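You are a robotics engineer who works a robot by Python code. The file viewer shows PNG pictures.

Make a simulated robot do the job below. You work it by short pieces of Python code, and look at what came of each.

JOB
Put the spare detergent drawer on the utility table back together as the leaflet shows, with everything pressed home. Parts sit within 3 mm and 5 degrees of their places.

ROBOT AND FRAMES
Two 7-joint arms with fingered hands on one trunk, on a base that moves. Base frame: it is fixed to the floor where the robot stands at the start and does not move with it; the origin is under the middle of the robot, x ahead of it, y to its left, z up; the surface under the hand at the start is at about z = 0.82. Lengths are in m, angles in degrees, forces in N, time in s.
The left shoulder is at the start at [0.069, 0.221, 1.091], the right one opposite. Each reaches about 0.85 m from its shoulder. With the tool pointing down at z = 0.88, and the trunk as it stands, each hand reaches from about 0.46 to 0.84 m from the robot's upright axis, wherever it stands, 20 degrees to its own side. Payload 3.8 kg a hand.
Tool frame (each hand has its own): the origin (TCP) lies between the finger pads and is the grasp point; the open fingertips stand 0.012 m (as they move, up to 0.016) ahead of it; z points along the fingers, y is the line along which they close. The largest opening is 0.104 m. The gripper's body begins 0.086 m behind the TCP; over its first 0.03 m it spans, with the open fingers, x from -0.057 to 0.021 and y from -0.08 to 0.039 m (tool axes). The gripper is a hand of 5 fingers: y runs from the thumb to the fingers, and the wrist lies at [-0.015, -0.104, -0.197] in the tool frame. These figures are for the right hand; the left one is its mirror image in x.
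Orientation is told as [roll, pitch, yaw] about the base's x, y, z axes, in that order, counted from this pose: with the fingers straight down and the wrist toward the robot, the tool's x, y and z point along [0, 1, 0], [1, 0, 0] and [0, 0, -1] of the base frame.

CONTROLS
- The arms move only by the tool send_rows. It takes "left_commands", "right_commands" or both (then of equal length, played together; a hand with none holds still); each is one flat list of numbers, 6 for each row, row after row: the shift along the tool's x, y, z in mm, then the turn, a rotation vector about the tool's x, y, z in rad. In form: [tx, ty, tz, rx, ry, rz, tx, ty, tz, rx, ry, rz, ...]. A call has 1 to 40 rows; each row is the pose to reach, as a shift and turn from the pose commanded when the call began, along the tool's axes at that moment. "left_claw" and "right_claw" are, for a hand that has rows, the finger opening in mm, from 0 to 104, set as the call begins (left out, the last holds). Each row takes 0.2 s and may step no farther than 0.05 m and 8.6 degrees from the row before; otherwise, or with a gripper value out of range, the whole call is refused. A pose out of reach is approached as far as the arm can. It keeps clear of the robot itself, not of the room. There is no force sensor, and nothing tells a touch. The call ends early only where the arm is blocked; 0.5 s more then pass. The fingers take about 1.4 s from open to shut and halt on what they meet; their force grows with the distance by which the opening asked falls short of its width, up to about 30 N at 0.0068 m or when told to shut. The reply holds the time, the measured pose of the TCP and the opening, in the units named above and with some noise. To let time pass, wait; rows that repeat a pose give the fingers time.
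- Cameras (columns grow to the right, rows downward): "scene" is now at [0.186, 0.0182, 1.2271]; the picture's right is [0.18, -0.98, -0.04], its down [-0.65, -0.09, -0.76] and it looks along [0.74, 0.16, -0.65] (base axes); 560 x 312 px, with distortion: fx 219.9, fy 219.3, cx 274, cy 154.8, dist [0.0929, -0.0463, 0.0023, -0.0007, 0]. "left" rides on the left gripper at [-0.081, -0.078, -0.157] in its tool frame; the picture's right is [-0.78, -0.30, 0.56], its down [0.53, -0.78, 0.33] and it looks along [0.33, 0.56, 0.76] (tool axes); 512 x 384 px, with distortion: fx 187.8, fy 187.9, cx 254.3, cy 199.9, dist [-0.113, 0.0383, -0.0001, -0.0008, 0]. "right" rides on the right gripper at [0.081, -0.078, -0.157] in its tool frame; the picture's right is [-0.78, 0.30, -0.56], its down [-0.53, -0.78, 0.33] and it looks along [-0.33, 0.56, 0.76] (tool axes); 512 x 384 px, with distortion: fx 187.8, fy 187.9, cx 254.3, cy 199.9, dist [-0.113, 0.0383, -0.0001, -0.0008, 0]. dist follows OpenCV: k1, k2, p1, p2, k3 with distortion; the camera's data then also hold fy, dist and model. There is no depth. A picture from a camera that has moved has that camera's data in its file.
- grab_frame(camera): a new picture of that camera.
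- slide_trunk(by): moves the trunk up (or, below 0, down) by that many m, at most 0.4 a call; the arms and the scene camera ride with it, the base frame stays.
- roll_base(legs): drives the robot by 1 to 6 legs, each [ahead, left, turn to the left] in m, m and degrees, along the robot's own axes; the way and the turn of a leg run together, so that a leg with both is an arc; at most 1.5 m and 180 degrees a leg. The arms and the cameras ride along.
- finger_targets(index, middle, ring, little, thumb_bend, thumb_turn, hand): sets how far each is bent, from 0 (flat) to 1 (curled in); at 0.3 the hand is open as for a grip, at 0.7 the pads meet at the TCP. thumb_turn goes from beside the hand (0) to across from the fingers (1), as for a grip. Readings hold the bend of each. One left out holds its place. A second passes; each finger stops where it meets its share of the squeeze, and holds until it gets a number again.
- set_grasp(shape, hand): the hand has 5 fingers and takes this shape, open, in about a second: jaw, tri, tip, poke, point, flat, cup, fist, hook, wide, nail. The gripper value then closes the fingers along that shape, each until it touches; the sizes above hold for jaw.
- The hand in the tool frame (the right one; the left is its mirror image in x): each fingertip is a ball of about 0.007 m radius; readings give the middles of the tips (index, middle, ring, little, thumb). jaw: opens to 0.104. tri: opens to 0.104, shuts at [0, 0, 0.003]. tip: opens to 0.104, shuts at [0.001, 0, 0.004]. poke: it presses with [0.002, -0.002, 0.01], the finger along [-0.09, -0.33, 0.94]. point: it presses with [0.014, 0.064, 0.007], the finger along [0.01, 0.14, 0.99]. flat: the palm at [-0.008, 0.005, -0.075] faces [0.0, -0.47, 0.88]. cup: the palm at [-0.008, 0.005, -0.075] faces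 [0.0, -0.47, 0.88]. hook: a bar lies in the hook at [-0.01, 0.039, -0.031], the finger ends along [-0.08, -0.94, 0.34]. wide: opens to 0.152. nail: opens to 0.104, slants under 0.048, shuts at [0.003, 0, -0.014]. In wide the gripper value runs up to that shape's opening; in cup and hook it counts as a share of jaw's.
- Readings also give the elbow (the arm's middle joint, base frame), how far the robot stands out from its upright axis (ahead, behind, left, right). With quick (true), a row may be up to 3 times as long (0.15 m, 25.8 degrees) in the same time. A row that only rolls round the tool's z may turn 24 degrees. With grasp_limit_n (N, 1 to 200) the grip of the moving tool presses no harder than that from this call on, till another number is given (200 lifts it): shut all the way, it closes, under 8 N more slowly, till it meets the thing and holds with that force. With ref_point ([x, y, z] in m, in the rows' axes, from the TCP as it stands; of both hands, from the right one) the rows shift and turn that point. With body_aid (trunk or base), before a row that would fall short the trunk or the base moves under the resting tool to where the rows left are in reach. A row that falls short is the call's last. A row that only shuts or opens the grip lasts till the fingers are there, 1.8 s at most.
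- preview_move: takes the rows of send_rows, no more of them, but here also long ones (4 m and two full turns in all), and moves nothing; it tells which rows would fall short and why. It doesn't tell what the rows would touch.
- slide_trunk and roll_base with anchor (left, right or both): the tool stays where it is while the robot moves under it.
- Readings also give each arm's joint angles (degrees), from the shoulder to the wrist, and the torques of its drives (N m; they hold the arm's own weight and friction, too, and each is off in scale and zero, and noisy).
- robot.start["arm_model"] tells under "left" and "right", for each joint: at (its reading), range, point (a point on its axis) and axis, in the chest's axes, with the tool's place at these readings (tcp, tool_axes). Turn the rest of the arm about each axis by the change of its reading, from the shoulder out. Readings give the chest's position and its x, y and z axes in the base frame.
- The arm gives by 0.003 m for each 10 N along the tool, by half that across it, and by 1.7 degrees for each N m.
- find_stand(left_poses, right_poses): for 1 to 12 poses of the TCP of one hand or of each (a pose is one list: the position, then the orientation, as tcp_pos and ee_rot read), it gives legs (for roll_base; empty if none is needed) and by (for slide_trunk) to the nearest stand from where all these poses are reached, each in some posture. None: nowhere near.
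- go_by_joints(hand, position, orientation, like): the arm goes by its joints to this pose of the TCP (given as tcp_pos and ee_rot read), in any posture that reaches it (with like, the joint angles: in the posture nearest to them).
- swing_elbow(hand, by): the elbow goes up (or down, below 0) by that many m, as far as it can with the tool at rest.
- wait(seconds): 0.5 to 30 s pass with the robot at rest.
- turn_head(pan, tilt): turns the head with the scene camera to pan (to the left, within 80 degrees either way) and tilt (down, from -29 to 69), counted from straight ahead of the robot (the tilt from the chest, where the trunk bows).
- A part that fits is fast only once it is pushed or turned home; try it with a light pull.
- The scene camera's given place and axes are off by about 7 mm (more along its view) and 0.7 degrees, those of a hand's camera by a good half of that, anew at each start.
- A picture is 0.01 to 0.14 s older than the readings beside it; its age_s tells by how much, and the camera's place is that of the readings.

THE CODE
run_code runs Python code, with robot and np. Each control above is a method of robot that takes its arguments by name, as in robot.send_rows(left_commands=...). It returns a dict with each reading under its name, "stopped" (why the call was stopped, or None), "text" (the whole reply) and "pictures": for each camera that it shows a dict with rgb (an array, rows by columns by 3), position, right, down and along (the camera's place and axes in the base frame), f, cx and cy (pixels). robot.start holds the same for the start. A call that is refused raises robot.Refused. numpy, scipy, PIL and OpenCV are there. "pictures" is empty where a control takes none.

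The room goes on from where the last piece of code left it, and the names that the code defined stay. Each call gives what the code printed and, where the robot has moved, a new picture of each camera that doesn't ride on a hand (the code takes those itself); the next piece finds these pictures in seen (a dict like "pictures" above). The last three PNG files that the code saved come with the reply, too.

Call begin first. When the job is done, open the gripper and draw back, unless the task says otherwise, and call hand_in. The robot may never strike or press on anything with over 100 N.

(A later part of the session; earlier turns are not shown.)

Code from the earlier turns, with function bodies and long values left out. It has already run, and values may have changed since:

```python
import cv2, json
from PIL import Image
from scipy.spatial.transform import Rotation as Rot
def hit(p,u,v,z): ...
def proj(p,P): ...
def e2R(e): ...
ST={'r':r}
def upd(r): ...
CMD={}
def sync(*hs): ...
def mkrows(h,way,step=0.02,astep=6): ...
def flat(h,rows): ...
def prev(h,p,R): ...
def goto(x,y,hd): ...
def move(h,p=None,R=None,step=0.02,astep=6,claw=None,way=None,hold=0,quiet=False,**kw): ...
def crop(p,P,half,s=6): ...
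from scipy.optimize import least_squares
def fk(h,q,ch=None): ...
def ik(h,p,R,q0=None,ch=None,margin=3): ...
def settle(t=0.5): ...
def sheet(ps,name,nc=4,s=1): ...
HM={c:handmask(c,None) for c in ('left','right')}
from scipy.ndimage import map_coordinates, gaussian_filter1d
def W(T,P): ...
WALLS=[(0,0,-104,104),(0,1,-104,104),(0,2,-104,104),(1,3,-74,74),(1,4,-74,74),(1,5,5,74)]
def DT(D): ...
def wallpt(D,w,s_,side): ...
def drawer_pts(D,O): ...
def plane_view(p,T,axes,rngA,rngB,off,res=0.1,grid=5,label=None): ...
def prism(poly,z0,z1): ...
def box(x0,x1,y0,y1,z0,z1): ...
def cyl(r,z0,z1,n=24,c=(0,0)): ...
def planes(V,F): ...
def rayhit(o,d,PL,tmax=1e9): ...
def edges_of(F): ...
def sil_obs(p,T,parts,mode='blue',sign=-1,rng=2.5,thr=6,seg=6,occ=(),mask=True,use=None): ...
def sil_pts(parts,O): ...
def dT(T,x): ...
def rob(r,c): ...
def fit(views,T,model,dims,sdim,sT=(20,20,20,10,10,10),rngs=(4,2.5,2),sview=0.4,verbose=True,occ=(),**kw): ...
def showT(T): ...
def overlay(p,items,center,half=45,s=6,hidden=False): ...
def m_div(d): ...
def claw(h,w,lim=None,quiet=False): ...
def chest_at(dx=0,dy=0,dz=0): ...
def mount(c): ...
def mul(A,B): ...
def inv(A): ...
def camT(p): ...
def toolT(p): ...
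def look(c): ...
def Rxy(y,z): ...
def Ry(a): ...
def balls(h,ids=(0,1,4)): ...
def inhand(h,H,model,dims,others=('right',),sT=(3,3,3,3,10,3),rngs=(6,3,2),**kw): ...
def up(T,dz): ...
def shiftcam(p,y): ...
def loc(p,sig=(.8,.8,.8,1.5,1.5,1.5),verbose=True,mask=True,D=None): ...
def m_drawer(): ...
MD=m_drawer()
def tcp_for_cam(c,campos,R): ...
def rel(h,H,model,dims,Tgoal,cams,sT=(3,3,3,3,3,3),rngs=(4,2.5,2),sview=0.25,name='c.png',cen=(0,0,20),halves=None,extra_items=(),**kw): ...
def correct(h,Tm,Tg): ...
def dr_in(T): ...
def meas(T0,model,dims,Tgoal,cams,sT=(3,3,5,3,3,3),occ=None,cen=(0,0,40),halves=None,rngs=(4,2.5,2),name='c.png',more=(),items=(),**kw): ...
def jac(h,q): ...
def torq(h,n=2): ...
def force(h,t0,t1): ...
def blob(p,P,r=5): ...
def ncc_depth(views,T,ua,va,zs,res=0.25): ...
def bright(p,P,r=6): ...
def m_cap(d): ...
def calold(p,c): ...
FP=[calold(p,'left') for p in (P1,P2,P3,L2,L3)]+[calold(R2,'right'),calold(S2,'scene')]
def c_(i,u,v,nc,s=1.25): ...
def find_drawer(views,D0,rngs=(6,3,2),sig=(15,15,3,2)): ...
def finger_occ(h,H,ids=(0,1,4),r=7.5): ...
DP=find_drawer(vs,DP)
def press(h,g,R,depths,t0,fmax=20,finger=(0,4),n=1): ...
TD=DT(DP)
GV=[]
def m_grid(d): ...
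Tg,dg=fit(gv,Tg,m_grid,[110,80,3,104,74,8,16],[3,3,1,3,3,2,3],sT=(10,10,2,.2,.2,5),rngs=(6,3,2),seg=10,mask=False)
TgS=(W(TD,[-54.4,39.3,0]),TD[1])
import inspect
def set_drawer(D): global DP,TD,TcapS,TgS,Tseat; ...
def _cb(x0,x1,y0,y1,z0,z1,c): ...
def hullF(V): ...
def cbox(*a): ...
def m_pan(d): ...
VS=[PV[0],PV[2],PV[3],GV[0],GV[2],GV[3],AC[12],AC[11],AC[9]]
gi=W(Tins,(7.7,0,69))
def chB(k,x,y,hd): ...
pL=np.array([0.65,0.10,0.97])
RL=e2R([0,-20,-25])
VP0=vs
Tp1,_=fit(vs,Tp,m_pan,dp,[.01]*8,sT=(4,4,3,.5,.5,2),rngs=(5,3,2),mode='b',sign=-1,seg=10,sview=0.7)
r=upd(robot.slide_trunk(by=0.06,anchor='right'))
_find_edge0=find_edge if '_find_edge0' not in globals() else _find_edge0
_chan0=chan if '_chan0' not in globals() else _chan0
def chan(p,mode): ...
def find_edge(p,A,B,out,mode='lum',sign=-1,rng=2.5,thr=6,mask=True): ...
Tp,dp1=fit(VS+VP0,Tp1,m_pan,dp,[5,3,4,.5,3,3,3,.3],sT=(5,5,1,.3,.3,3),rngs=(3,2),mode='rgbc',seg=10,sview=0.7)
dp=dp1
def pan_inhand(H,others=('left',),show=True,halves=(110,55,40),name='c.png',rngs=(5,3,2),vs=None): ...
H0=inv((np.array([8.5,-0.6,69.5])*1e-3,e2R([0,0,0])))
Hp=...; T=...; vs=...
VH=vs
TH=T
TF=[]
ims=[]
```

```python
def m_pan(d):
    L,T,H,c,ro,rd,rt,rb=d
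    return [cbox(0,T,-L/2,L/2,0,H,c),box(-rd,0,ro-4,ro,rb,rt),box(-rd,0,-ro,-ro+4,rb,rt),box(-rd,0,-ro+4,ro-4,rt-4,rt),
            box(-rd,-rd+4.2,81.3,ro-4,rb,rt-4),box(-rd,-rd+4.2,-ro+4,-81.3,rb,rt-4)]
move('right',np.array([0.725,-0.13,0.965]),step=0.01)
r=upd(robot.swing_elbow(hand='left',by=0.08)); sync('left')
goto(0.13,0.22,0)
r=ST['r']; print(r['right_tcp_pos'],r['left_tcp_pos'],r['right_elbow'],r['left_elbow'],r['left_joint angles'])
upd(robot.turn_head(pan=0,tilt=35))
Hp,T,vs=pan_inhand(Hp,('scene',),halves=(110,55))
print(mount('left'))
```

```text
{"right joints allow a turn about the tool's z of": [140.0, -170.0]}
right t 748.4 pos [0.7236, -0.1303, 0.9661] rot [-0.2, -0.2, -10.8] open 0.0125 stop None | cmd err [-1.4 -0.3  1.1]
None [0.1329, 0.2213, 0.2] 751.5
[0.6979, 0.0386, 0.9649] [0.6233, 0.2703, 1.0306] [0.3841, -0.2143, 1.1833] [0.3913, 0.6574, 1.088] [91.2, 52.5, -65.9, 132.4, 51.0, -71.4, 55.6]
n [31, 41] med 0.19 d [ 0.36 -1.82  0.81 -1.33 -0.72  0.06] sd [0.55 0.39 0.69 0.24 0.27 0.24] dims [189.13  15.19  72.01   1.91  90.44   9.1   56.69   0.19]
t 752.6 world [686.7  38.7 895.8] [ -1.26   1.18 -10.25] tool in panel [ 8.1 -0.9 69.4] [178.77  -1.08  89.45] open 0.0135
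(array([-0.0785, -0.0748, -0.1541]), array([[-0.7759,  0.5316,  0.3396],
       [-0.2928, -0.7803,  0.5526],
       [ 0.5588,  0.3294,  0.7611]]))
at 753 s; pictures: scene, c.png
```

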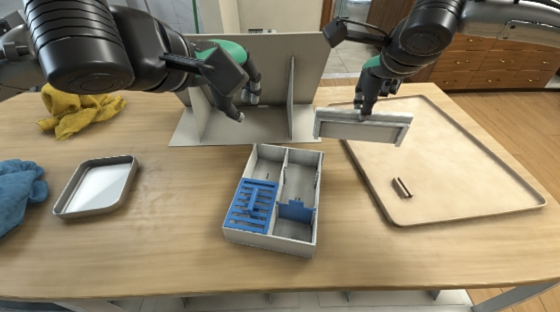

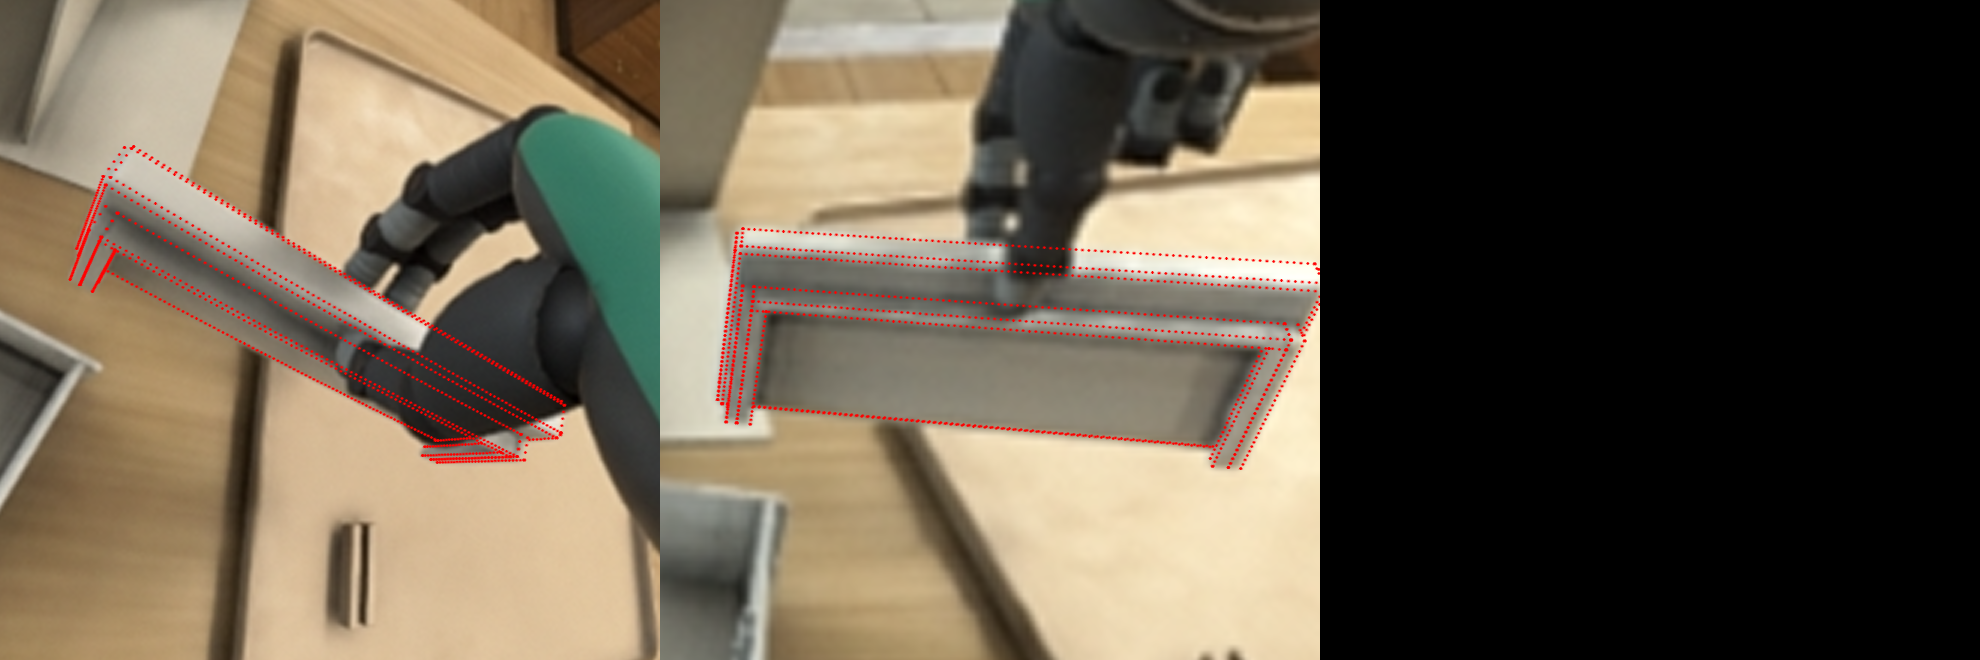

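```python
SPH=[((0,0,0),0.022),((0.01,0.01,-0.04),0.045),((0.017,-0.02,-0.09),0.055),((0.015,-0.06,-0.15),0.05),((0.015,-0.104,-0.197),0.055),((-0.081,-0.078,-0.157),0.04)]
SP=np.array([s[0] for s in SPH]); SR=np.array([s[1] for s in SPH])
def boxd(P,T,lo,hi):
    Q=(P-T[0])@T[1]; d=np.maximum(np.array(lo)*1e-3-Q,Q-np.array(hi)*1e-3); return np.linalg.norm(np.maximum(d,0),axis=1)+np.minimum(d.max(1),0)
Ri=e2R([0,0,-11.2]); RS=np.vstack([gi+[0,0,dz]+(SP*[-1,1,1])@Ri.T for dz in(0,0.04,0.08)]); RR=np.tile(SR,3)
def clearL(p,R):
    P=p+SP@R.T
    return min((P[:,2]-SR-0.82).min(),(boxd(P,TD,(-110,-85,-55),(110,85,20))-SR).min(),(boxd(P,TD,(100,-95,-55),(127,95,110))-SR).min(),
               (0.785-P[:,0]-SR).min(),(np.linalg.norm(P[:,None]-RS[None],axis=2)-SR[:,None]-RR[None]).min())
pl=look('left'); mp,mR=mount('left')
targets=W(TD,[(110,90,0),(110,-90,0),(115,95,72),(110,90,-50),(110,0,0),(0,80,0)])
rs=np.random.RandomState(0); C=[]
for i in range(60000):
    cam=W(TD,(rs.uniform(20,130),rs.uniform(130,300),rs.uniform(20,200))); e=[rs.uniform(-50,50),rs.uniform(-70,20),rs.uniform(-150,0)]
    R=e2R(e); p=cam-R@mp; A=R@mR
    d=targets-cam; dz=d@A[:,2]/np.linalg.norm(d,axis=1)
    if dz.min()<0.62: continue
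    cl=clearL(p,R)
    if cl<0.02: continue
    uv=proj(dict(pl,position=cam,right=A[:,0],down=A[:,1],along=A[:,2]),targets)
    if uv[:,0].min()<20 or uv[:,0].max()>490 or uv[:,1].min()<20 or uv[:,1].max()>364: continue
    if any(HM['left'][int(v),int(u)] for u,v in uv): continue
    u=TD[1][:,0]; sens=sum(np.linalg.norm(np.cross(u,d[k]))/(d[k]@d[k]) for k in(0,1))
    C.append((sens,p,e,cam,cl))
C.sort(key=lambda c:-c[0]); print(len(C)); n=0; OKC=[]
for c in C[:150]:
    q,er=ik('left',c[1],c[2],margin=8)
    if er<0.5:
        el=fk('left',q)[2][3]; OKC.append(c); print(n,round(c[0],1),np.round(c[1],3),np.round(c[2]),'cam',np.round((c[3]-TD[0])@TD[1]*1000),'cl',round(c[4],3),np.round(q),np.round(el,2)); n+=1
        if n>14: break
```

```text
11
0 7.2 [0.698 0.335 0.871] [-47.   6.  -9.] cam [ 31. 202. 165.] cl 0.024 [ 60.  56. -55.  98.  93. -44.  35.] [0.35 0.67 1.  ]
1 7.1 [0.699 0.357 0.884] [-31.   6. -14.] cam [ 33. 180. 189.] cl 0.021 [ 71.  55. -61.  98.  85. -57.  33.] [0.37 0.67 1.03]
2 7.1 [0.689 0.356 0.888] [-32.  13. -17.] cam [ 45. 184. 197.] cl 0.023 [ 71.  52. -58.  94.  90. -65.  30.] [0.38 0.65 1.02]
3 6.8 [0.692 0.363 0.881] [-40.  11. -11.] cam [ 37. 211. 186.] cl 0.027 [ 66.  56. -56.  96.  93. -55.  34.] [0.35 0.67 1.02]
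4 6.6 [0.681 0.341 0.898] [-47.  12. -14.] cam [ 36. 208. 198.] cl 0.037 [ 63.  55. -52.  96.  98. -57.  33.] [0.36 0.67 1.01]
5 6.5 [0.667 0.379 0.871] [-39.  11. -29.] cam [ 24. 231. 176.] cl 0.028 [ 63.  52. -50.  88. 102. -69.  10.] [0.36 0.66 1.  ]
6 6.4 [0.648 0.388 0.882] [-38.  19. -32.] cam [ 27. 224. 192.] cl 0.038 [ 68.  52. -53.  88. 102. -78.  13.] [0.37 0.65 1.01]
7 6.1 [0.667 0.386 0.881] [-49.  13. -26.] cam [ 32. 261. 179.] cl 0.032 [ 58.  52. -44.  86. 107. -70.  13.] [0.35 0.66 0.99]
8 6.0 [0.667 0.378 0.9  ] [-49.  15. -21.] cam [ 31. 250. 199.] cl 0.042 [ 61.  55. -47.  91. 106. -67.  22.] [0.35 0.67 1.  ]
9 5.9 [0.684 0.427 0.882] [-38.  17.  -4.] cam [ 32. 264. 191.] cl 0.037 [ 68.  64. -58.  96.  97. -59.  37.] [0.33 0.69 1.04]
10 5.9 [0.654 0.414 0.885] [-47.  19. -32.] cam [ 37. 275. 188.] cl 0.035 [ 63.  51. -46.  80. 107. -82.  10.] [0.37 0.65 1.  ]
at 753 s; pictures: none, as the robot has not moved
```

```python
def clearL(p,R):
    P=p+SP@R.T
    nb=np.array([-0.26,0,-0.16]); nb/=np.linalg.norm(nb)
    board=(P-[0.80,0,1.084])@nb
    def gus(y):
        dx=np.maximum((0.775+np.maximum(P[:,2]-0.82,0)*0.27-P[:,0])*0.965,0); return np.hypot(dx,P[:,1]-y)
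    tray=np.hypot(np.maximum(np.hypot(P[:,0]-0.58,P[:,1]-0.60)-0.10,0),np.maximum(P[:,2]-0.85,0))
    return min((P[:,2]-SR-0.825).min(),(boxd(P,TD,(-110,-85,-55),(110,85,20))-SR).min(),(boxd(P,TD,(100,-95,-55),(127,95,110))-SR).min(),
               (board-SR).min(),(gus(0.176)-SR).min(),(gus(0.43)-SR).min(),(tray-SR).min(),(np.linalg.norm(P[:,None]-RS[None],axis=2)-SR[:,None]-RR[None]).min())
targets=W(TD,[(110,90,0),(110,-90,0),(115,95,72),(110,90,-30),(110,0,0)])
C=[]
N=120000
cams=W(TD,np.c_[rs.uniform(-40,140,N),rs.uniform(110,300,N),rs.uniform(10,130,N)]); es=np.c_[rs.uniform(-90,40,N),rs.uniform(-80,30,N),rs.uniform(-130,40,N)]
for cam,e in zip(cams,es):
    R=e2R(e); p=cam-R@mp; A=R@mR
    d=targets-cam; dz=d@A[:,2]/np.linalg.norm(d,axis=1)
    if dz.min()<0.6: continue
    uv=proj(dict(pl,position=cam,right=A[:,0],down=A[:,1],along=A[:,2]),targets)
    if uv[:,0].min()<20 or uv[:,0].max()>490 or uv[:,1].min()<20 or uv[:,1].max()>364: continue
    if any(HM['left'][int(v),int(u)] for u,v in uv): continue
    cl=clearL(p,R)
    if cl<0.025: continue
    sens=sum(np.linalg.norm(np.cross(u,d[k]))/(d[k]@d[k]) for k in(0,1) for u in (TD[1][:,0],TD[1][:,2]))
    C.append((sens,p,e,cam,cl))
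C.sort(key=lambda c:-c[0]); print(len(C)); n=0; OKC=[]
for c in C[:200]:
    q,er=ik('left',c[1],c[2],margin=8)
    if er<0.5:
        el=fk('left',q)[2][3]; OKC.append(c); print(n,round(c[0],1),np.round(c[1],3),np.round(c[2]),'cam',np.round((c[3]-TD[0])@TD[1]*1000),'cl',round(c[4],3),np.round(q),np.round(el,2)); n+=1
        if n>14: break
```

```text
223
0 21.1 [0.801 0.282 0.886] [  7. -55. -58.] cam [ 22. 162.  30.] cl 0.028 [ 72.  44. -81.  79.  26.  24.  40.] [0.4  0.62 1.  ]
1 20.4 [0.794 0.278 0.877] [-11. -52. -42.] cam [ 20. 158.  44.] cl 0.026 [ 74.  45. -84.  80.  29.  21.  49.] [0.4  0.62 1.01]
2 20.1 [0.796 0.277 0.873] [ -4. -44. -54.] cam [ 31. 169.  60.] cl 0.026 [  89.   42. -101.   76.   21.   25.   62.] [0.43 0.62 1.06]
3 17.4 [0.793 0.312 0.905] [ 22. -42. -66.] cam [  6. 172.  66.] cl 0.029 [ 88.  52. -95.  91.  23.  10.  41.] [0.39 0.65 1.06]
4 16.8 [0.795 0.309 0.874] [ 24. -15. -90.] cam [ 40. 210.  86.] cl 0.026 [ 66.  30. -44.  71.  93. -61. -77.] [0.42 0.57 0.98]
5 16.6 [0.79  0.302 0.891] [  6. -30. -59.] cam [ 26. 170. 105.] cl 0.029 [ 59.  37. -44.  83.  91. -42. -44.] [0.39 0.6  0.96]
6 16.6 [0.795 0.335 0.885] [ 36. -18. -82.] cam [ 10. 204.  62.] cl 0.026 [ 61.  43. -50.  88.  89. -39. -68.] [0.38 0.62 0.98]
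7 16.5 [0.777 0.312 0.905] [ 12. -54. -60.] cam [-10. 179.  50.] cl 0.025 [ 71.  53. -79.  90.  27.  19.  37.] [0.37 0.66 1.02]
8 16.1 [0.79  0.329 0.894] [ 34. -20. -83.] cam [  8. 204.  72.] cl 0.029 [ 59.  42. -45.  88.  91. -42. -69.] [0.38 0.62 0.97]
9 16.0 [0.78  0.315 0.954] [ 40. -58. -94.] cam [  5. 217.  52.] cl 0.027 [ 76.  51. -80.  80.  20.  39.  36.] [0.39 0.65 1.03]
10 15.9 [0.77  0.335 0.883] [ 16. -45. -53.] cam [-22. 167.  45.] cl 0.035 [ 62.  56. -68.  99.  26.   1.  30.] [0.35 0.67 1.  ]
11 15.9 [0.781 0.302 0.91 ] [ -9. -44. -42.] cam [  6. 168. 101.] cl 0.027 [ 90.  52. -97.  91.  31.  11.  57.] [0.39 0.65 1.07]
12 15.2 [0.786 0.328 0.911] [ 34. -23. -85.] cam [  6. 211.  84.] cl 0.027 [ 56.  40. -39.  88.  93. -46. -73.] [0.38 0.61 0.96]
13 15.1 [0.78  0.337 0.903] [  9. -32. -52.] cam [  1. 175. 108.] cl 0.026 [ 65.  51. -58.  95.  85. -27. -25.] [0.37 0.65 1.  ]
14 14.9 [0.771 0.347 0.897] [ 26. -39. -67.] cam [-24. 196.  55.] cl 0.036 [ 85.  59. -92.  97.  22.   8.  36.] [0.36 0.68 1.06]
at 753 s; pictures: none, as the robot has not moved
```

```python
s=look('scene')
for px in [(197,143),(291,141),(170,146),(319,141)]:
    print(px,hit(s,px,0.822) if True else None)
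pL=np.array([0.762,0.325,0.90]); eL=[10,-40,-53]; RL=e2R(eL)
way=[(np.array([0.64,0.33,1.0]),e2R([5,-35,-45])),(np.array([0.70,0.33,0.92]),RL),(pL,RL)]
rows=mkrows('left',way,0.02,6)
print([round(clearL(*r),3) for r in rows]); print(np.round((pL+RL@mp-TD[0])@TD[1]*1000))
print(robot.preview_move(left_commands=flat('left',rows))['text'])
q=None
for w in way:
    q,er=ik('left',w[0],w[1],q); print(np.round(q),round(er,2),np.round(fk('left',q)[2][3],2))
```

```text
Traceback (most recent call last):
  File "code128", line 4, in <module>
    print(px,hit(s,px,0.822) if True else None)
             ~~~^^^^^^^^^^^^
TypeError: hit() missing 1 required positional argument: 'z'
at 753 s; pictures: none, as the robot has not moved
```

```python
for px in [(197,143),(291,141),(170,146),(319,141)]:
    print(px,hit(s,*px,0.822))
pL=np.array([0.762,0.325,0.90]); eL=[10,-40,-53]; RL=e2R(eL)
way=[(np.array([0.64,0.33,1.0]),e2R([5,-35,-45])),(np.array([0.70,0.34,0.93]),RL),(pL,RL)]
rows=mkrows('left',way,0.02,6)
print([round(float(clearL(*r)),3) for r in rows]); print(np.round((pL+RL@mp-TD[0])@TD[1]*1000))
print(robot.preview_move(left_commands=flat('left',rows))['text'])
q=None
for w in way:
    q,er=ik('left',w[0],w[1],q); print(np.round(q),round(er,2),np.round(fk('left',q)[2][3],2))
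```

```text
(197, 143) [0.7608 0.4354 0.822 ]
(291, 141) [0.7671 0.175  0.822 ]
(170, 146) [0.7491 0.5045 0.822 ]
(319, 141) [0.7663 0.0974 0.822 ]
[-0.06, -0.052, -0.038, -0.022, -0.016, -0.006, 0.007, 0.021, 0.028, 0.024, 0.023, 0.023, 0.024]
[-23. 167.  83.]
every row is in reach
left fingertips at the last pose, as now bent (base frame): [[0.766, 0.305, 0.908], [0.779, 0.317, 0.911], [0.747, 0.368, 0.942], [0.751, 0.379, 0.946], [0.754, 0.335, 0.885]]
[ 83.  78. -72. 133.  54. -25.  31.] 0.0 [0.28 0.72 1.09]
[ 86.  71. -89. 116.  51.  -3.  21.] 0.01 [0.32 0.71 1.08]
[ 91.  58. -98. 100.  50.   3.  23.] 0.0 [0.37 0.67 1.07]
at 753 s; pictures: scene
```

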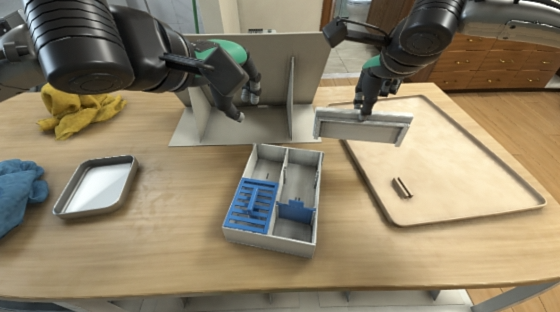

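```python
move('left',way=way); print(ST['r']['left_elbow'])
vs=[look(c) for c in ['left','right','scene']]
X=set_drawer(find_drawer(vs,DP))
print(DP[:4])
vs=[loc(v) for v in vs]; VD=vs
Image.fromarray(cv2.resize(vs[0]['rgb'],None,fx=2,fy=2,interpolation=cv2.INTER_CUBIC)).save('c.png')
ims=[overlay(vs[0],[(TD,MD[:6],(0,255,0))],W(TD,(108,82,-10)),33,10),crop(vs[0],W(TD,(108,82,-10)),33,10)[0],crop(vs[1],W(TD,(108,-82,-5)),22,15)[0]]
sheet(ims,'d.png',3)
```

```text
{"left joints allow a turn about the tool's z of": [0.0, 0.0]}
left t 755.7 pos [0.7612, 0.3229, 0.8998] rot [9.7, -39.8, -52.7] open 0.0229 stop None | cmd err [-0.8 -2.1 -0.2]
[0.3761, 0.6686, 1.0814]
drawer [22, 20, 65] med 0.07 shift [-0.92 -0.01  0.24  0.02]
[579.7091 210.6742 875.1439 -11.1967]
loc left 22 in 21 med 0.09 [ 0.4  0.1 -0.5 -0.4  0.5  0. ]
loc right 20 in 20 med 0.04 [ 0.1 -0.8 -0.   0.6  0.1  0.3]
loc scene 63 in 50 med 0.14 [ 0.1  0.1 -0.1  0.   0.3  0.6]
at 756 s; pictures: scene, c.png, d.png
```

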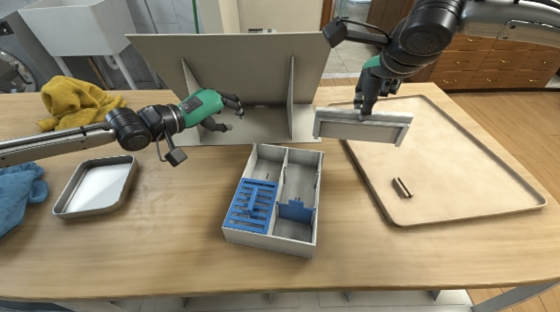

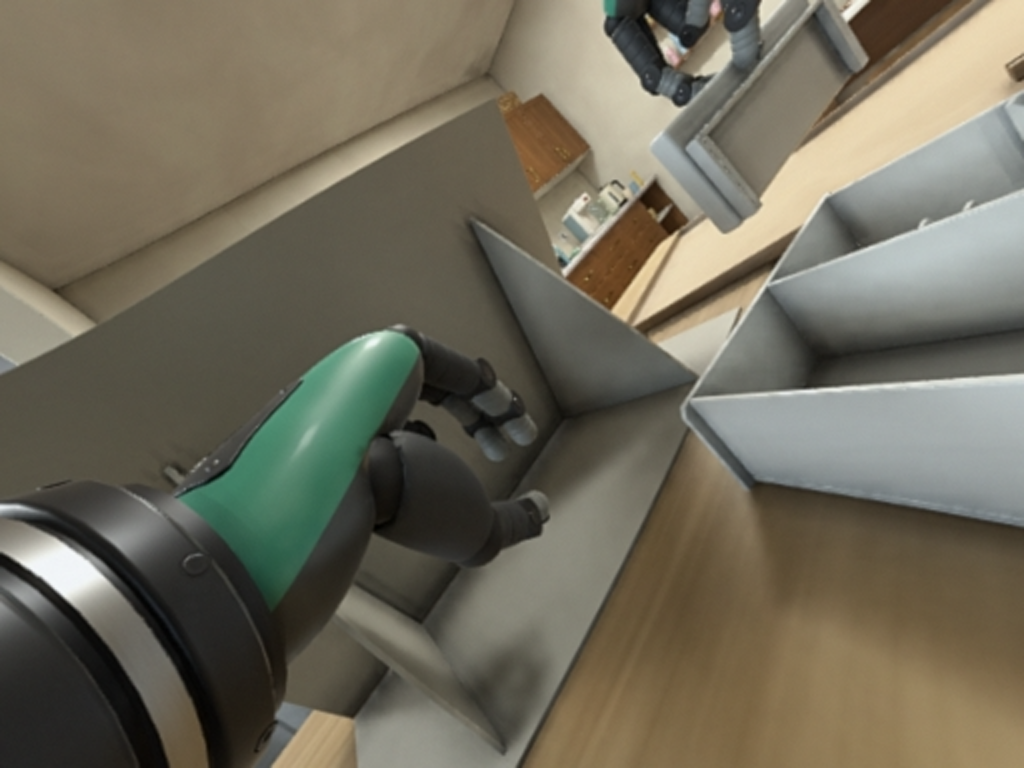

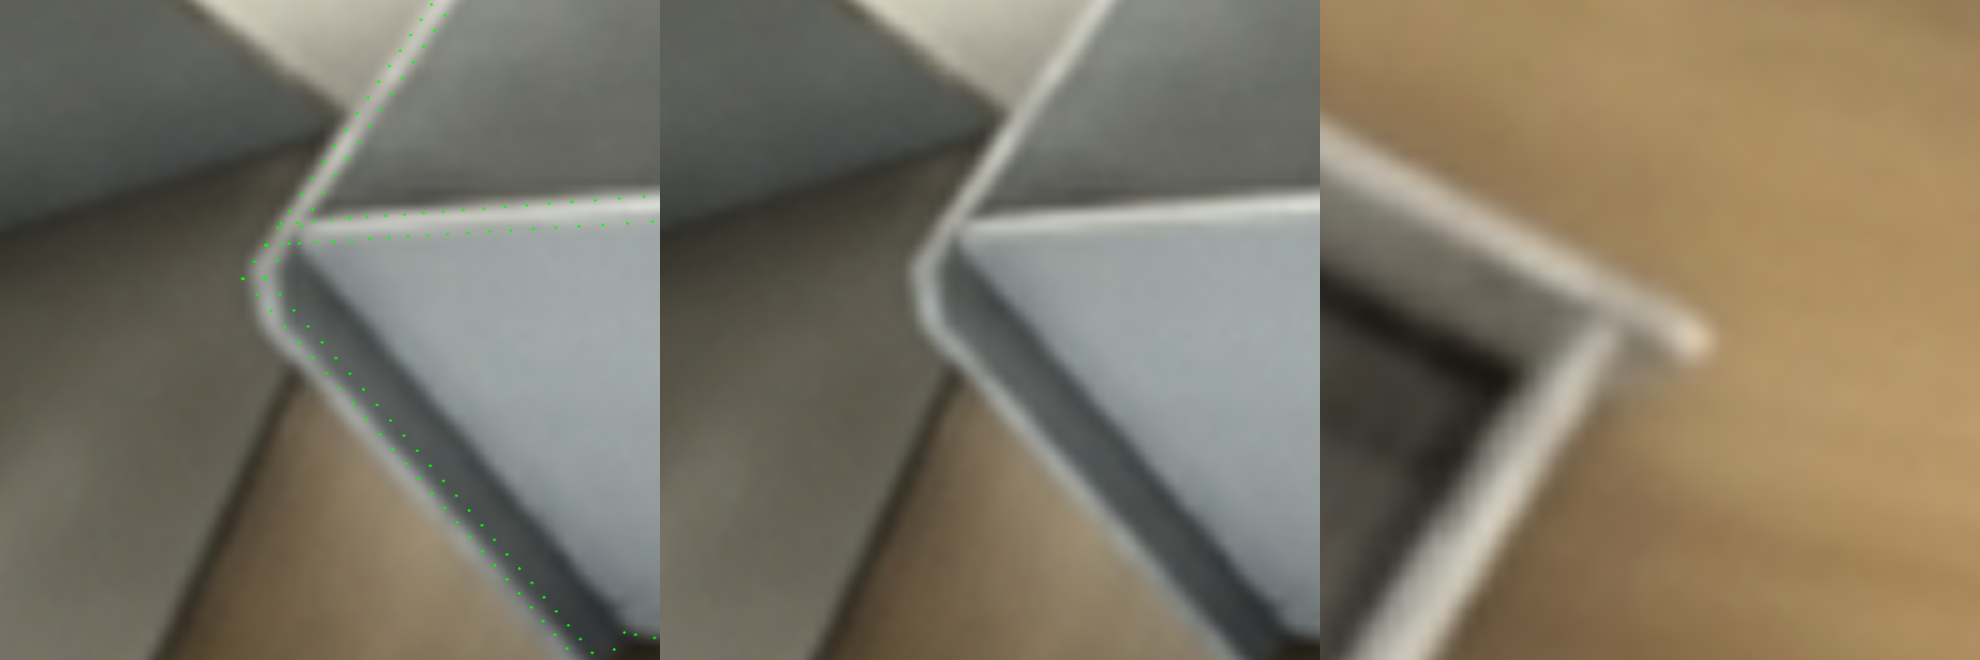

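```python
def PT(u=0,v=0,z=0,rx=0,ry=0,rz=0):
    return mul(TD,(np.array([111.0+u,v,z])*1e-3,Rot.from_euler('xyz',[rx,ry,rz],degrees=True).as_matrix()))
Hp,T,vs=pan_inhand(Hp,('left','scene'),show=False)
G=mul(PT(z=18),inv(Hp)); print(showT(G))
print(prev('right',*G))
move('right',*G,step=0.012); print(ST['r']['right_elbow'])
def pmeas(H,show=True,rngs=(4,2.5,1.8),T0=None,mode='rgb',cams=('right','left','scene'),vs=None):
    raw=vs or [look(c) for c in cams]; vs=[loc(p,verbose=show) for p in raw]
    T0=T0 or mul(toolT(raw[0]),H)
    T,_=fit(vs,T0,m_pan,dp,[.01]*8,sT=(3,3,2,2,3,2),rngs=rngs,mode=mode,seg=8,sview=0.2,verbose=show,occ=dr_in(T0)[:6])
    E=mul(inv(PT()),T); ends=[(E[0]*1000+E[1]@[0,y,0]) for y in(86,-86)]
    print('t',ST['r']['t'],'panel',*showT(E),'L end',np.round(ends[0]-[0,86,0],1),'R end',np.round(ends[1]+[0,86,0],1),'tool in panel',*showT(mul(inv(T),toolT(raw[0]))))
    if show:
        ims=[cv2.resize(overlay(p,[(TD,MD[:5],(0,255,0)),(T,m_pan(dp),(255,0,0))],W(T,c),hf,int(round(330/hf))),(660,660)) for p,hf,c in zip(vs,(110,110,66),[(0,0,30),(0,40,20),(0,0,20)])]
        c0=W(TD,(108,84,0)); c1=W(TD,(108,-84,0))
        ims+=[crop(vs[0],c0,22,15)[0],crop(vs[1],c0,33,10)[0],crop(vs[1],c1,22,15)[0]]
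        sheet(ims,'c.png',3)
    return mul(inv(toolT(raw[0])),T),T,vs
move('right',CMD['right'][0]-[0,0,0.008],step=0.004); settle()
Hp,T,vs=pmeas(Hp)
```

```text
t 755.7 world [688.   38.9 895.7] [-0.81  0.82 -9.89] tool in panel [ 7.5 -0.9 69.3] [179.13  -0.63  89.09] open 0.0135
(array([695.7, 186.8, 962.4]), array([179.13,  -0.63,  77.89]))
every row is in reach
right fingertips at the last pose, as now bent (base frame): [[0.71, 0.193, 0.96], [0.706, 0.175, 0.96], [0.685, 0.162, 1.029], [0.68, 0.151, 1.034], [0.681, 0.189, 0.96]]
{"right joints allow a turn about the tool's z of": [110.0, -170.0]}
right t 758.8 pos [0.6956, 0.1874, 0.9628] rot [0.4, -0.8, -11.9] open 0.0132 stop None | cmd err [-0.1  0.6  0.4]
[0.454, -0.1077, 1.1998]
{"right joints allow a turn about the tool's z of": [110.0, -170.0]}
right t 759.7 pos [0.6951, 0.1854, 0.9562] rot [0.4, -0.8, -11.8] open 0.0132 stop None | cmd err [-0.6 -1.4  1.8]
loc right 25 in 24 med 0.04 [-0.2 -1.6  0.8  1.5  0.2  0.9]
loc left 17 in 14 med 0.07 [-1.2 -0.5  1.1 -0.2 -1.   0.9]
loc scene 60 in 38 med 0.15 [ 0.  -0.3 -0.3  1.3  0.6  0.2]
n [38, 60, 54] med 0.21 d [-0.85  1.12 -2.21  0.2   2.83  0.06] sd [0.19 0.16 0.19 0.06 0.18 0.09] dims [189.13  15.19  72.01   1.91  90.44   9.1   56.69   0.19]
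t 760.2 panel [-1.5 -1.9  8.9] [0.01 2.81 0.33] L end [-2.  -1.9  9. ] R end [-1.  -1.9  8.9] tool in panel [ 4.8 -1.8 71.8] [176.29  -0.47  89.06]
at 760 s; pictures: scene, c.png
```

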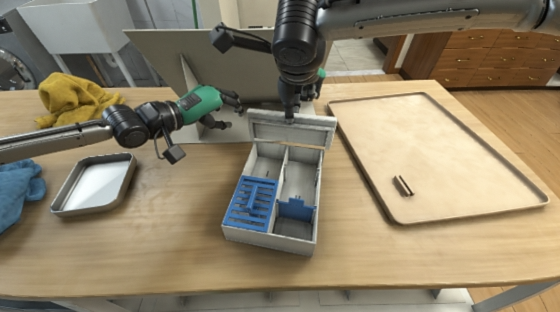

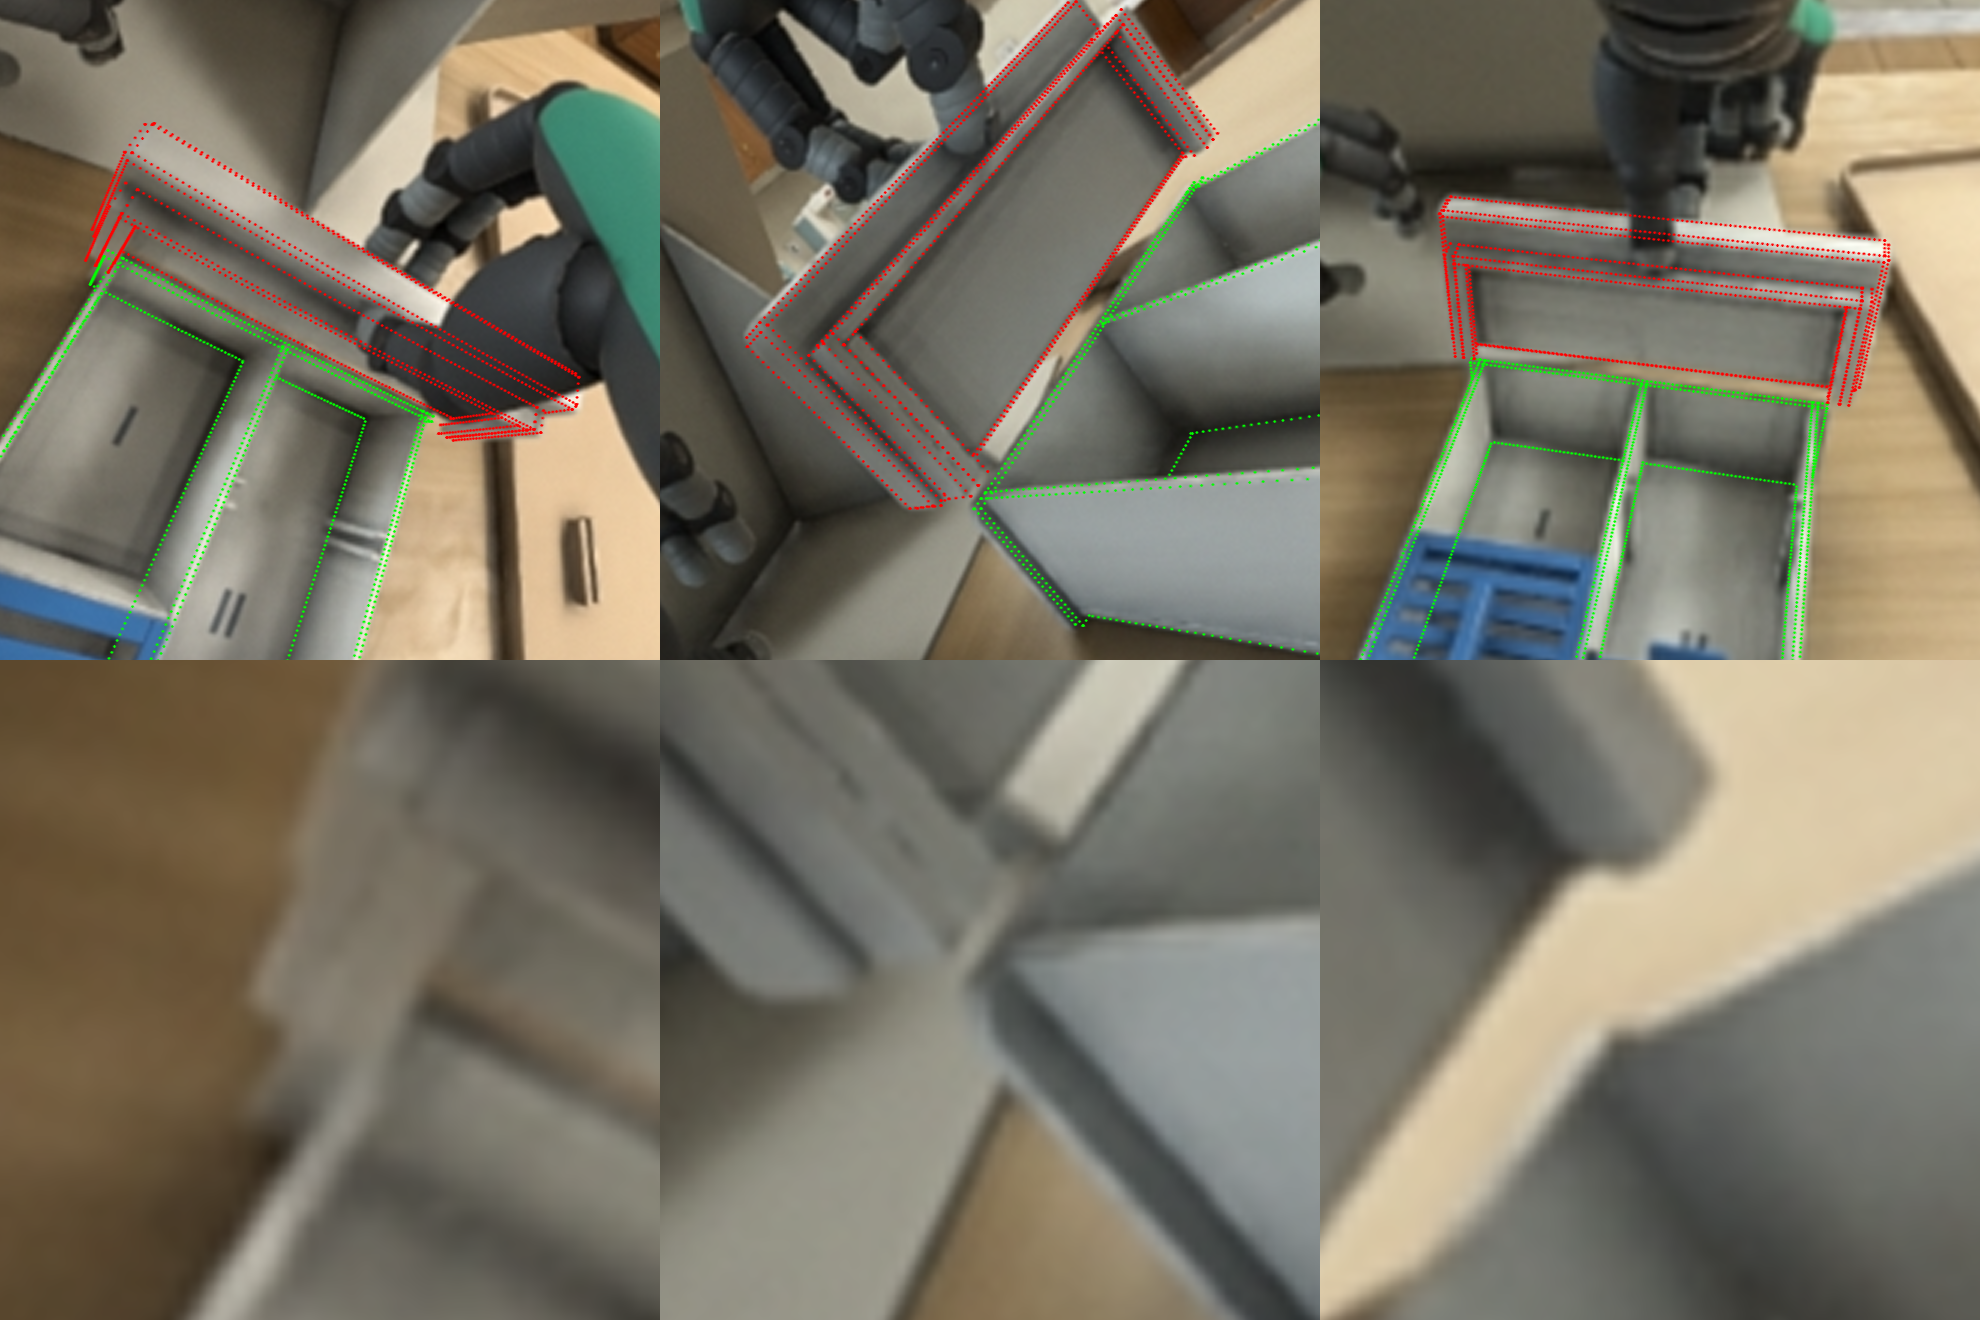

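```python
print(WALLS)
DARK=45
src=inspect.getsource(find_edge).replace('<75','<DARK'); exec(src)
VA=vs
def dr_obs2(p,Tp_,rng):
    """rim far edges + outer silhouettes; returns rows: X(3, world), pixel(2), normal(2), bias"""
    T=TD; cam=T[1].T@(p['position']-T[0])*1000; o=[]
    X=mul(inv(TD),Tp_); PO=[planes(X[0]*1000+V_@X[1].T,F_) for V_,F_ in m_pan(dp)]
    X=mul(inv(TD),TgS); PO+=[planes(X[0]*1000+[0,0,1]+V_@X[1].T,F_) for V_,F_ in m_grid(dg)[:1]]
    for w,(ax,k,a,b) in enumerate(WALLS):
        side=1 if cam[1-ax]<DP[4+k] else -1
        n=int((b-a)/10); e=np.linspace(a,b,n+1)
        for i in range(n):
            A,B=np.array(wallpt(DP,w,e[i],side),float),np.array(wallpt(DP,w,e[i+1],side),float); out=np.eye(3)[1-ax]*side
            if any(rayhit(cam,Z+out*s_-cam,PO,1.3) for Z in(A,B) for s_ in(0,1.5)): continue
            m=find_edge(p,W(T,A),W(T,B),T[1]@out,'rgbc',-1,rng,6,True); bias=0.05
            if m is None:
                m=find_edge(p,W(T,A),W(T,B),T[1]@out,'b',-1,rng,8,True); bias=DP[11]
            if m: o.append((*W(T,(A+B)/2),*m[0],*m[1],bias,w))
    return np.array(o).reshape(-1,9)
def joint(raw,H,rngs=(3.5,2.5,1.8),verbose=True,sH=(1,0.7,0.7,2,3,2),T0=None):
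    for p in raw: chan(p,'rgb'); chan(p,'b')
    T0=T0 or mul(toolT(raw[0]),H); piv=(np.array([7.6,0,66])*1e-3,np.eye(3)); nv=len(raw); parts=m_pan(dp)
    z=np.zeros(6+6*nv); sig=np.array((.8,.8,.8,1.5,1.5,1.5))
    Tz_=lambda z:mul(dT(mul(T0,piv),z[:6]),inv(piv))
    vp=lambda i,z:shiftcam(raw[i],z[6+6*i:12+6*i])
    for rng in rngs:
        T=Tz_(z); OD=[dr_obs2(vp(i,z),T,min(rng,2.5)) for i in range(nv)]
        OP=[sil_obs(vp(i,z),T,parts,'rgb',-1,rng,5,8,dr_in(T)[:6],True) for i in range(nv)]
        PP=[sil_pts(parts,O) for O in OP]
        def f(z):
            T=Tz_(z); ed=[];ep=[]
            for i in range(nv):
                v=vp(i,z); O=OD[i]; ed.append(((proj(v,O[:,:3])-O[:,3:5])*O[:,5:7]).sum(1)+O[:,7])
                O=OP[i]; ep.append(((proj(v,W(T,PP[i]))-O[:,4:6])*O[:,6:8]).sum(1))
            return ed,ep
        def res(z):
            ed,ep=f(z); return np.r_[rob(np.concatenate(ed+ep),0.13*rng)/0.3,z[:6]/np.array(sH),z[6:]/np.tile(sig,nv)]
        sol=least_squares(res,z,method='lm'); z=sol.x
    ed,ep=f(z); T=Tz_(z); vs=[vp(i,z) for i in range(nv)]
    if verbose:
        for i in range(nv): print(raw[i]['cam'],'dr',len(ed[i]),round(np.median(abs(ed[i])),2),'pan',len(ep[i]),round(np.median(abs(ep[i])),2),np.round(z[6+6*i:12+6*i],1))
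    E=mul(inv(PT()),T); ends=[(E[0]*1000+E[1]@[0,y,0]-[0,y,0]) for y in(86,-86)]
    H=mul(inv(toolT(raw[0])),T)
    print('t',ST['r']['t'],'panel',*showT(E),'L end',np.round(ends[0],1),'R end',np.round(ends[1],1),'tool in panel',*showT(inv(H)))
    return H,T,vs,(OD,OP,ed,ep)
def showj(T,vs,O,name='c.png'):
    ims=[]
    for i,(p,hf,c) in enumerate(zip(vs,(110,110,66),[(0,0,20),(0,40,10),(0,0,10)])):
        s=int(round(330/hf*1.5-0.01)) ; im,(u0,v0,_)=crop(p,W(T,c),hf,s); im=np.ascontiguousarray((255*(im/255.)**0.8).astype(np.uint8))
        for uv,e in list(zip(O[0][i][:,3:5],O[2][i]))+list(zip(O[1][i][:,4:6],O[3][i])):
            q=(uv-[u0,v0]+.5)*s-.5; cv2.circle(im,(int(q[0]),int(q[1])),3,(0,255,0) if abs(e)<.35 else (255,0,0),-1)
        ims.append(cv2.resize(im,(900,900)))
    sheet(ims,name,2)
raw=[look(c) for c in ('right','left','scene')]
H0=inv((np.array([7.8,-1.0,69.6])*1e-3,e2R([0,0,0])))
Hp,T,vs,O=joint(raw,H0,rngs=(5,3.5,2.5,1.8)); showj(T,vs,O)
```

```text
[(0, 0, -104, 104), (0, 1, -104, 104), (0, 2, -104, 104), (1, 3, -74, 74), (1, 4, -74, 74), (1, 5, 5, 74)]
right dr 37 0.13 pan 42 0.2 [-0.8 -0.1  0.3  1.  -0.7 -0.1]
left dr 32 0.44 pan 68 0.16 [-0.4 -0.3 -0.   1.2  0.4 -0.1]
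scene dr 69 0.12 pan 65 0.22 [-0.   0.6  0.3  0.7  0.2  0.1]
t 760.2 panel [-3.4 -2.1  8.9] [-0.12  2.28 -0.16] L end [-3.2 -2.1  8.7] R end [-3.7 -2.1  9. ] tool in panel [ 7.4 -1.7 71.9] [176.82  -0.57  89.54]
at 760 s; pictures: c.png
```

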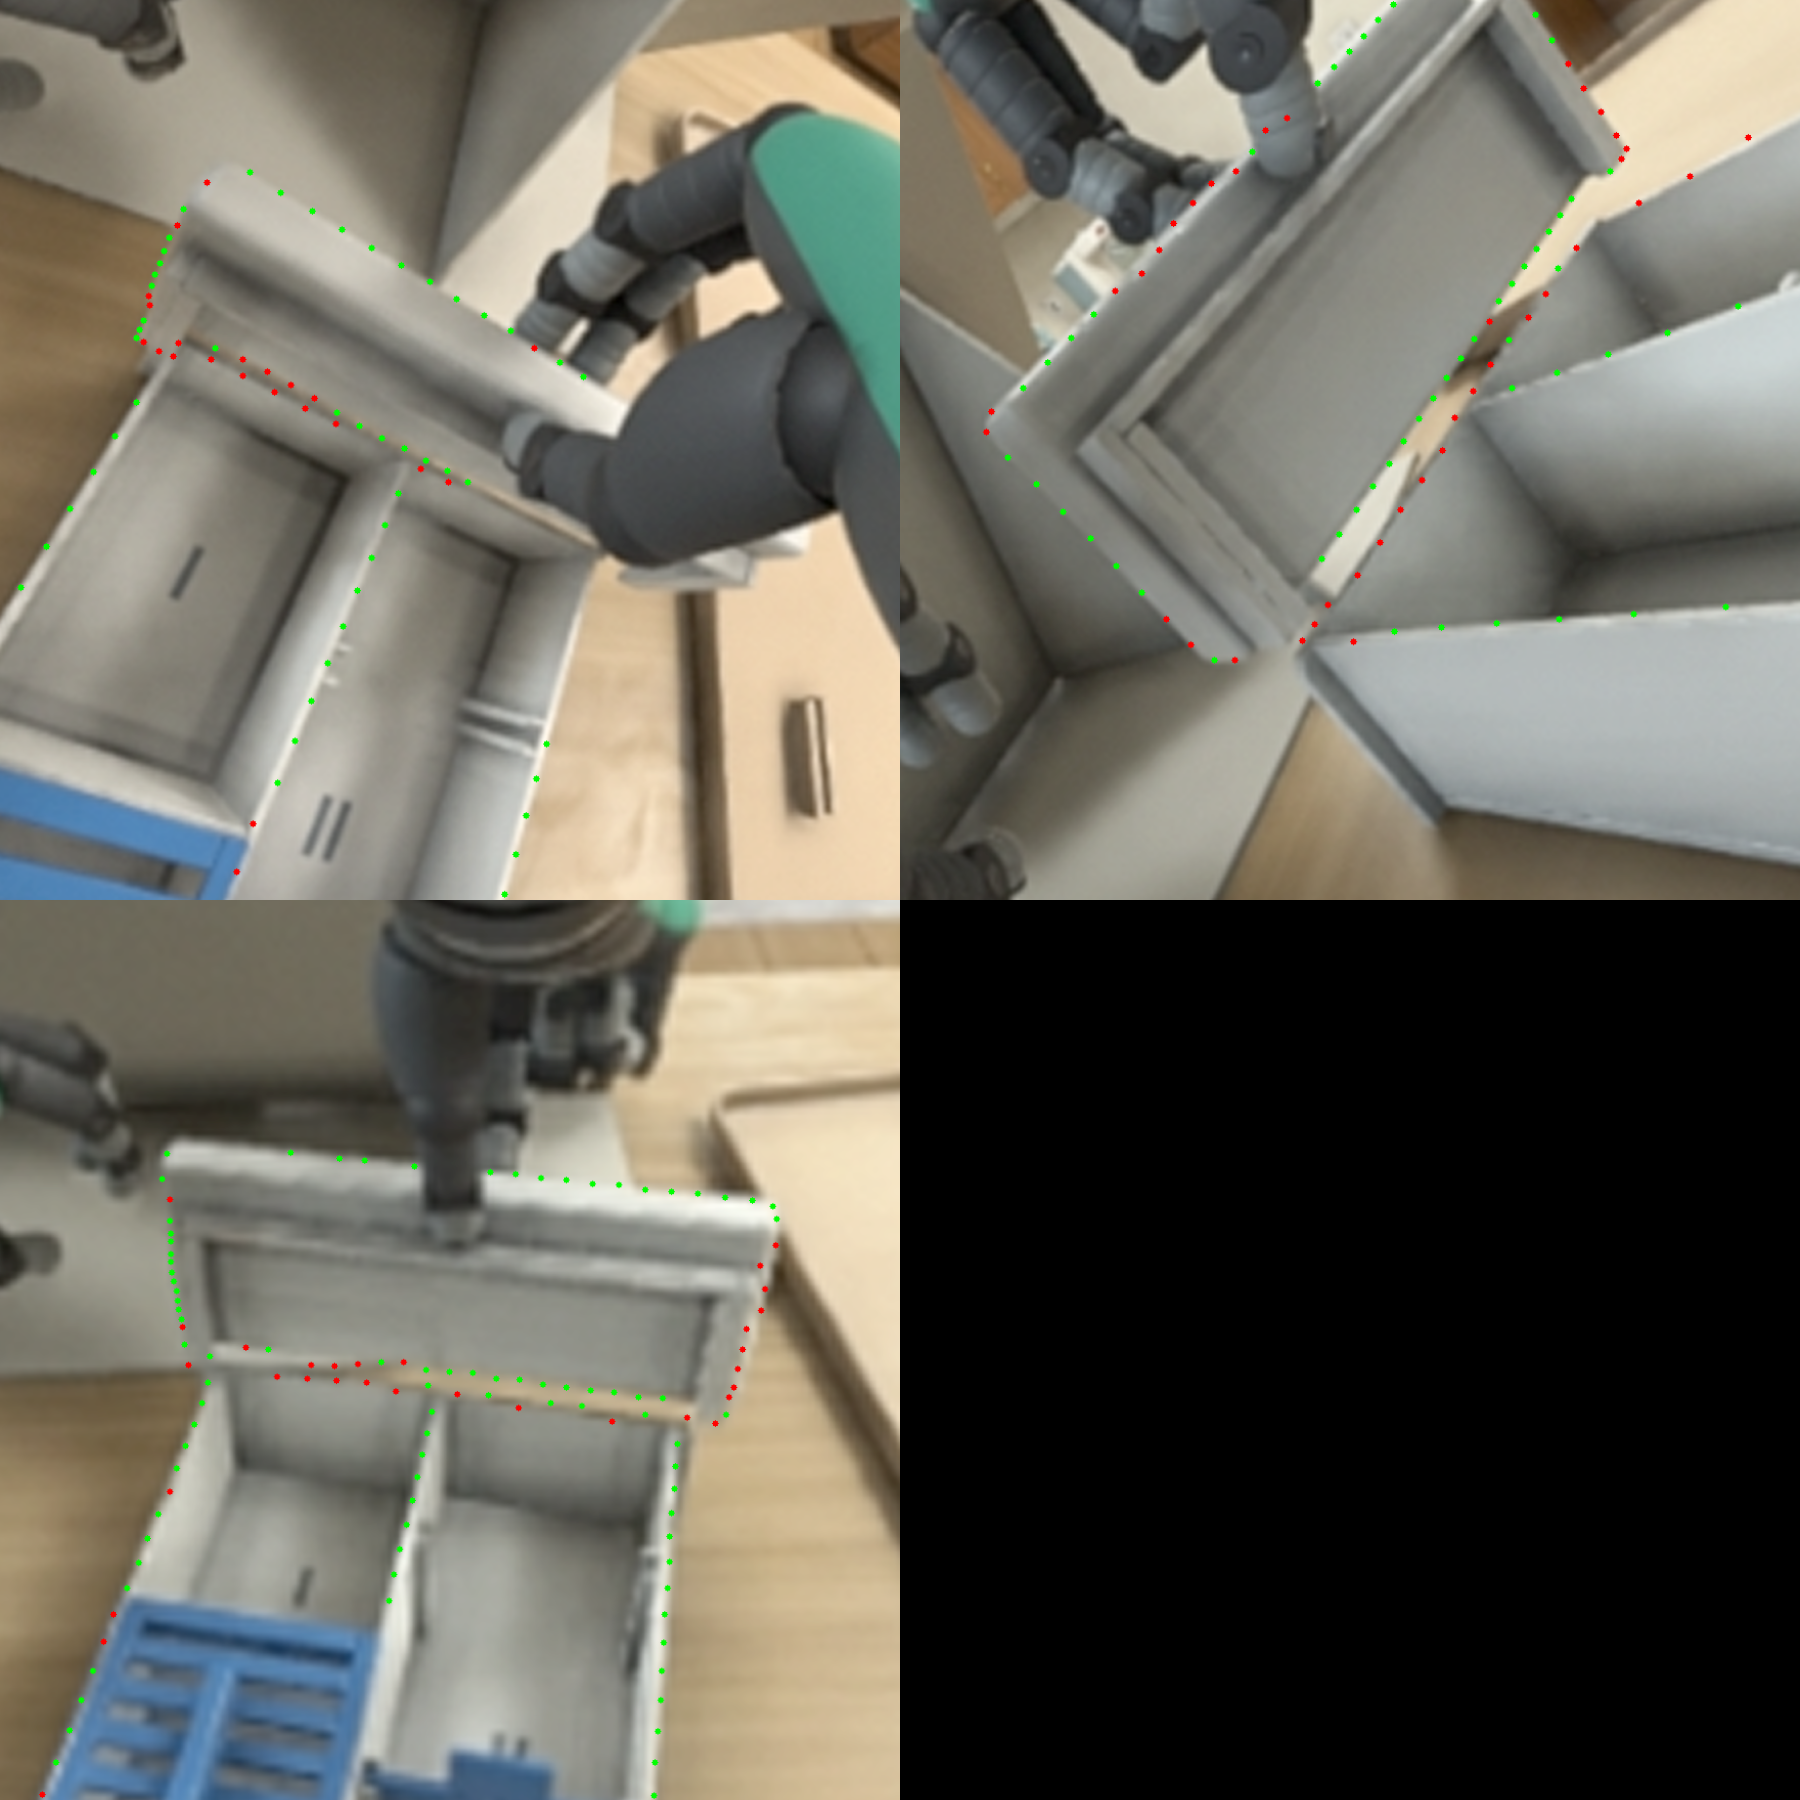

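```python
def gapviews(vs,name='d.png'):
    ims=[]
    for p in vs:
        cam=TD[1].T@(p['position']-TD[0])*1000; print(p['cam'],np.round(cam),'t',round(cam[2]/(109.7-cam[0]),2))
        im=plane_view(p,TD,(1,2),(98,-98),(-16,28),109.7,res=0.1,grid=0)
        im=np.ascontiguousarray((255*(im/255.)**0.8).astype(np.uint8))
        for zz in range(-15,28,5):
            y=int((28-zz)*10); cv2.putText(im,str(zz),(2,y+4),0,0.45,(255,0,0),1)
            for v in range(-90,91,10): cv2.circle(im,(int((98-v)*10),y),1 if zz else 2,(255,0,0),-1)
        for v in range(-90,91,10): cv2.putText(im,str(v),(int((98-v)*10)-10,14),0,0.45,(255,0,0),1)
        ims.append(im)
    sheet(ims,name,1)
gapviews(vs)
```

```text
right [ 40.  77. 238.] t 3.41
left [-23. 165.  84.] t 0.63
scene [-265.  -49.  353.] t 0.94
at 760 s; pictures: d.png
```

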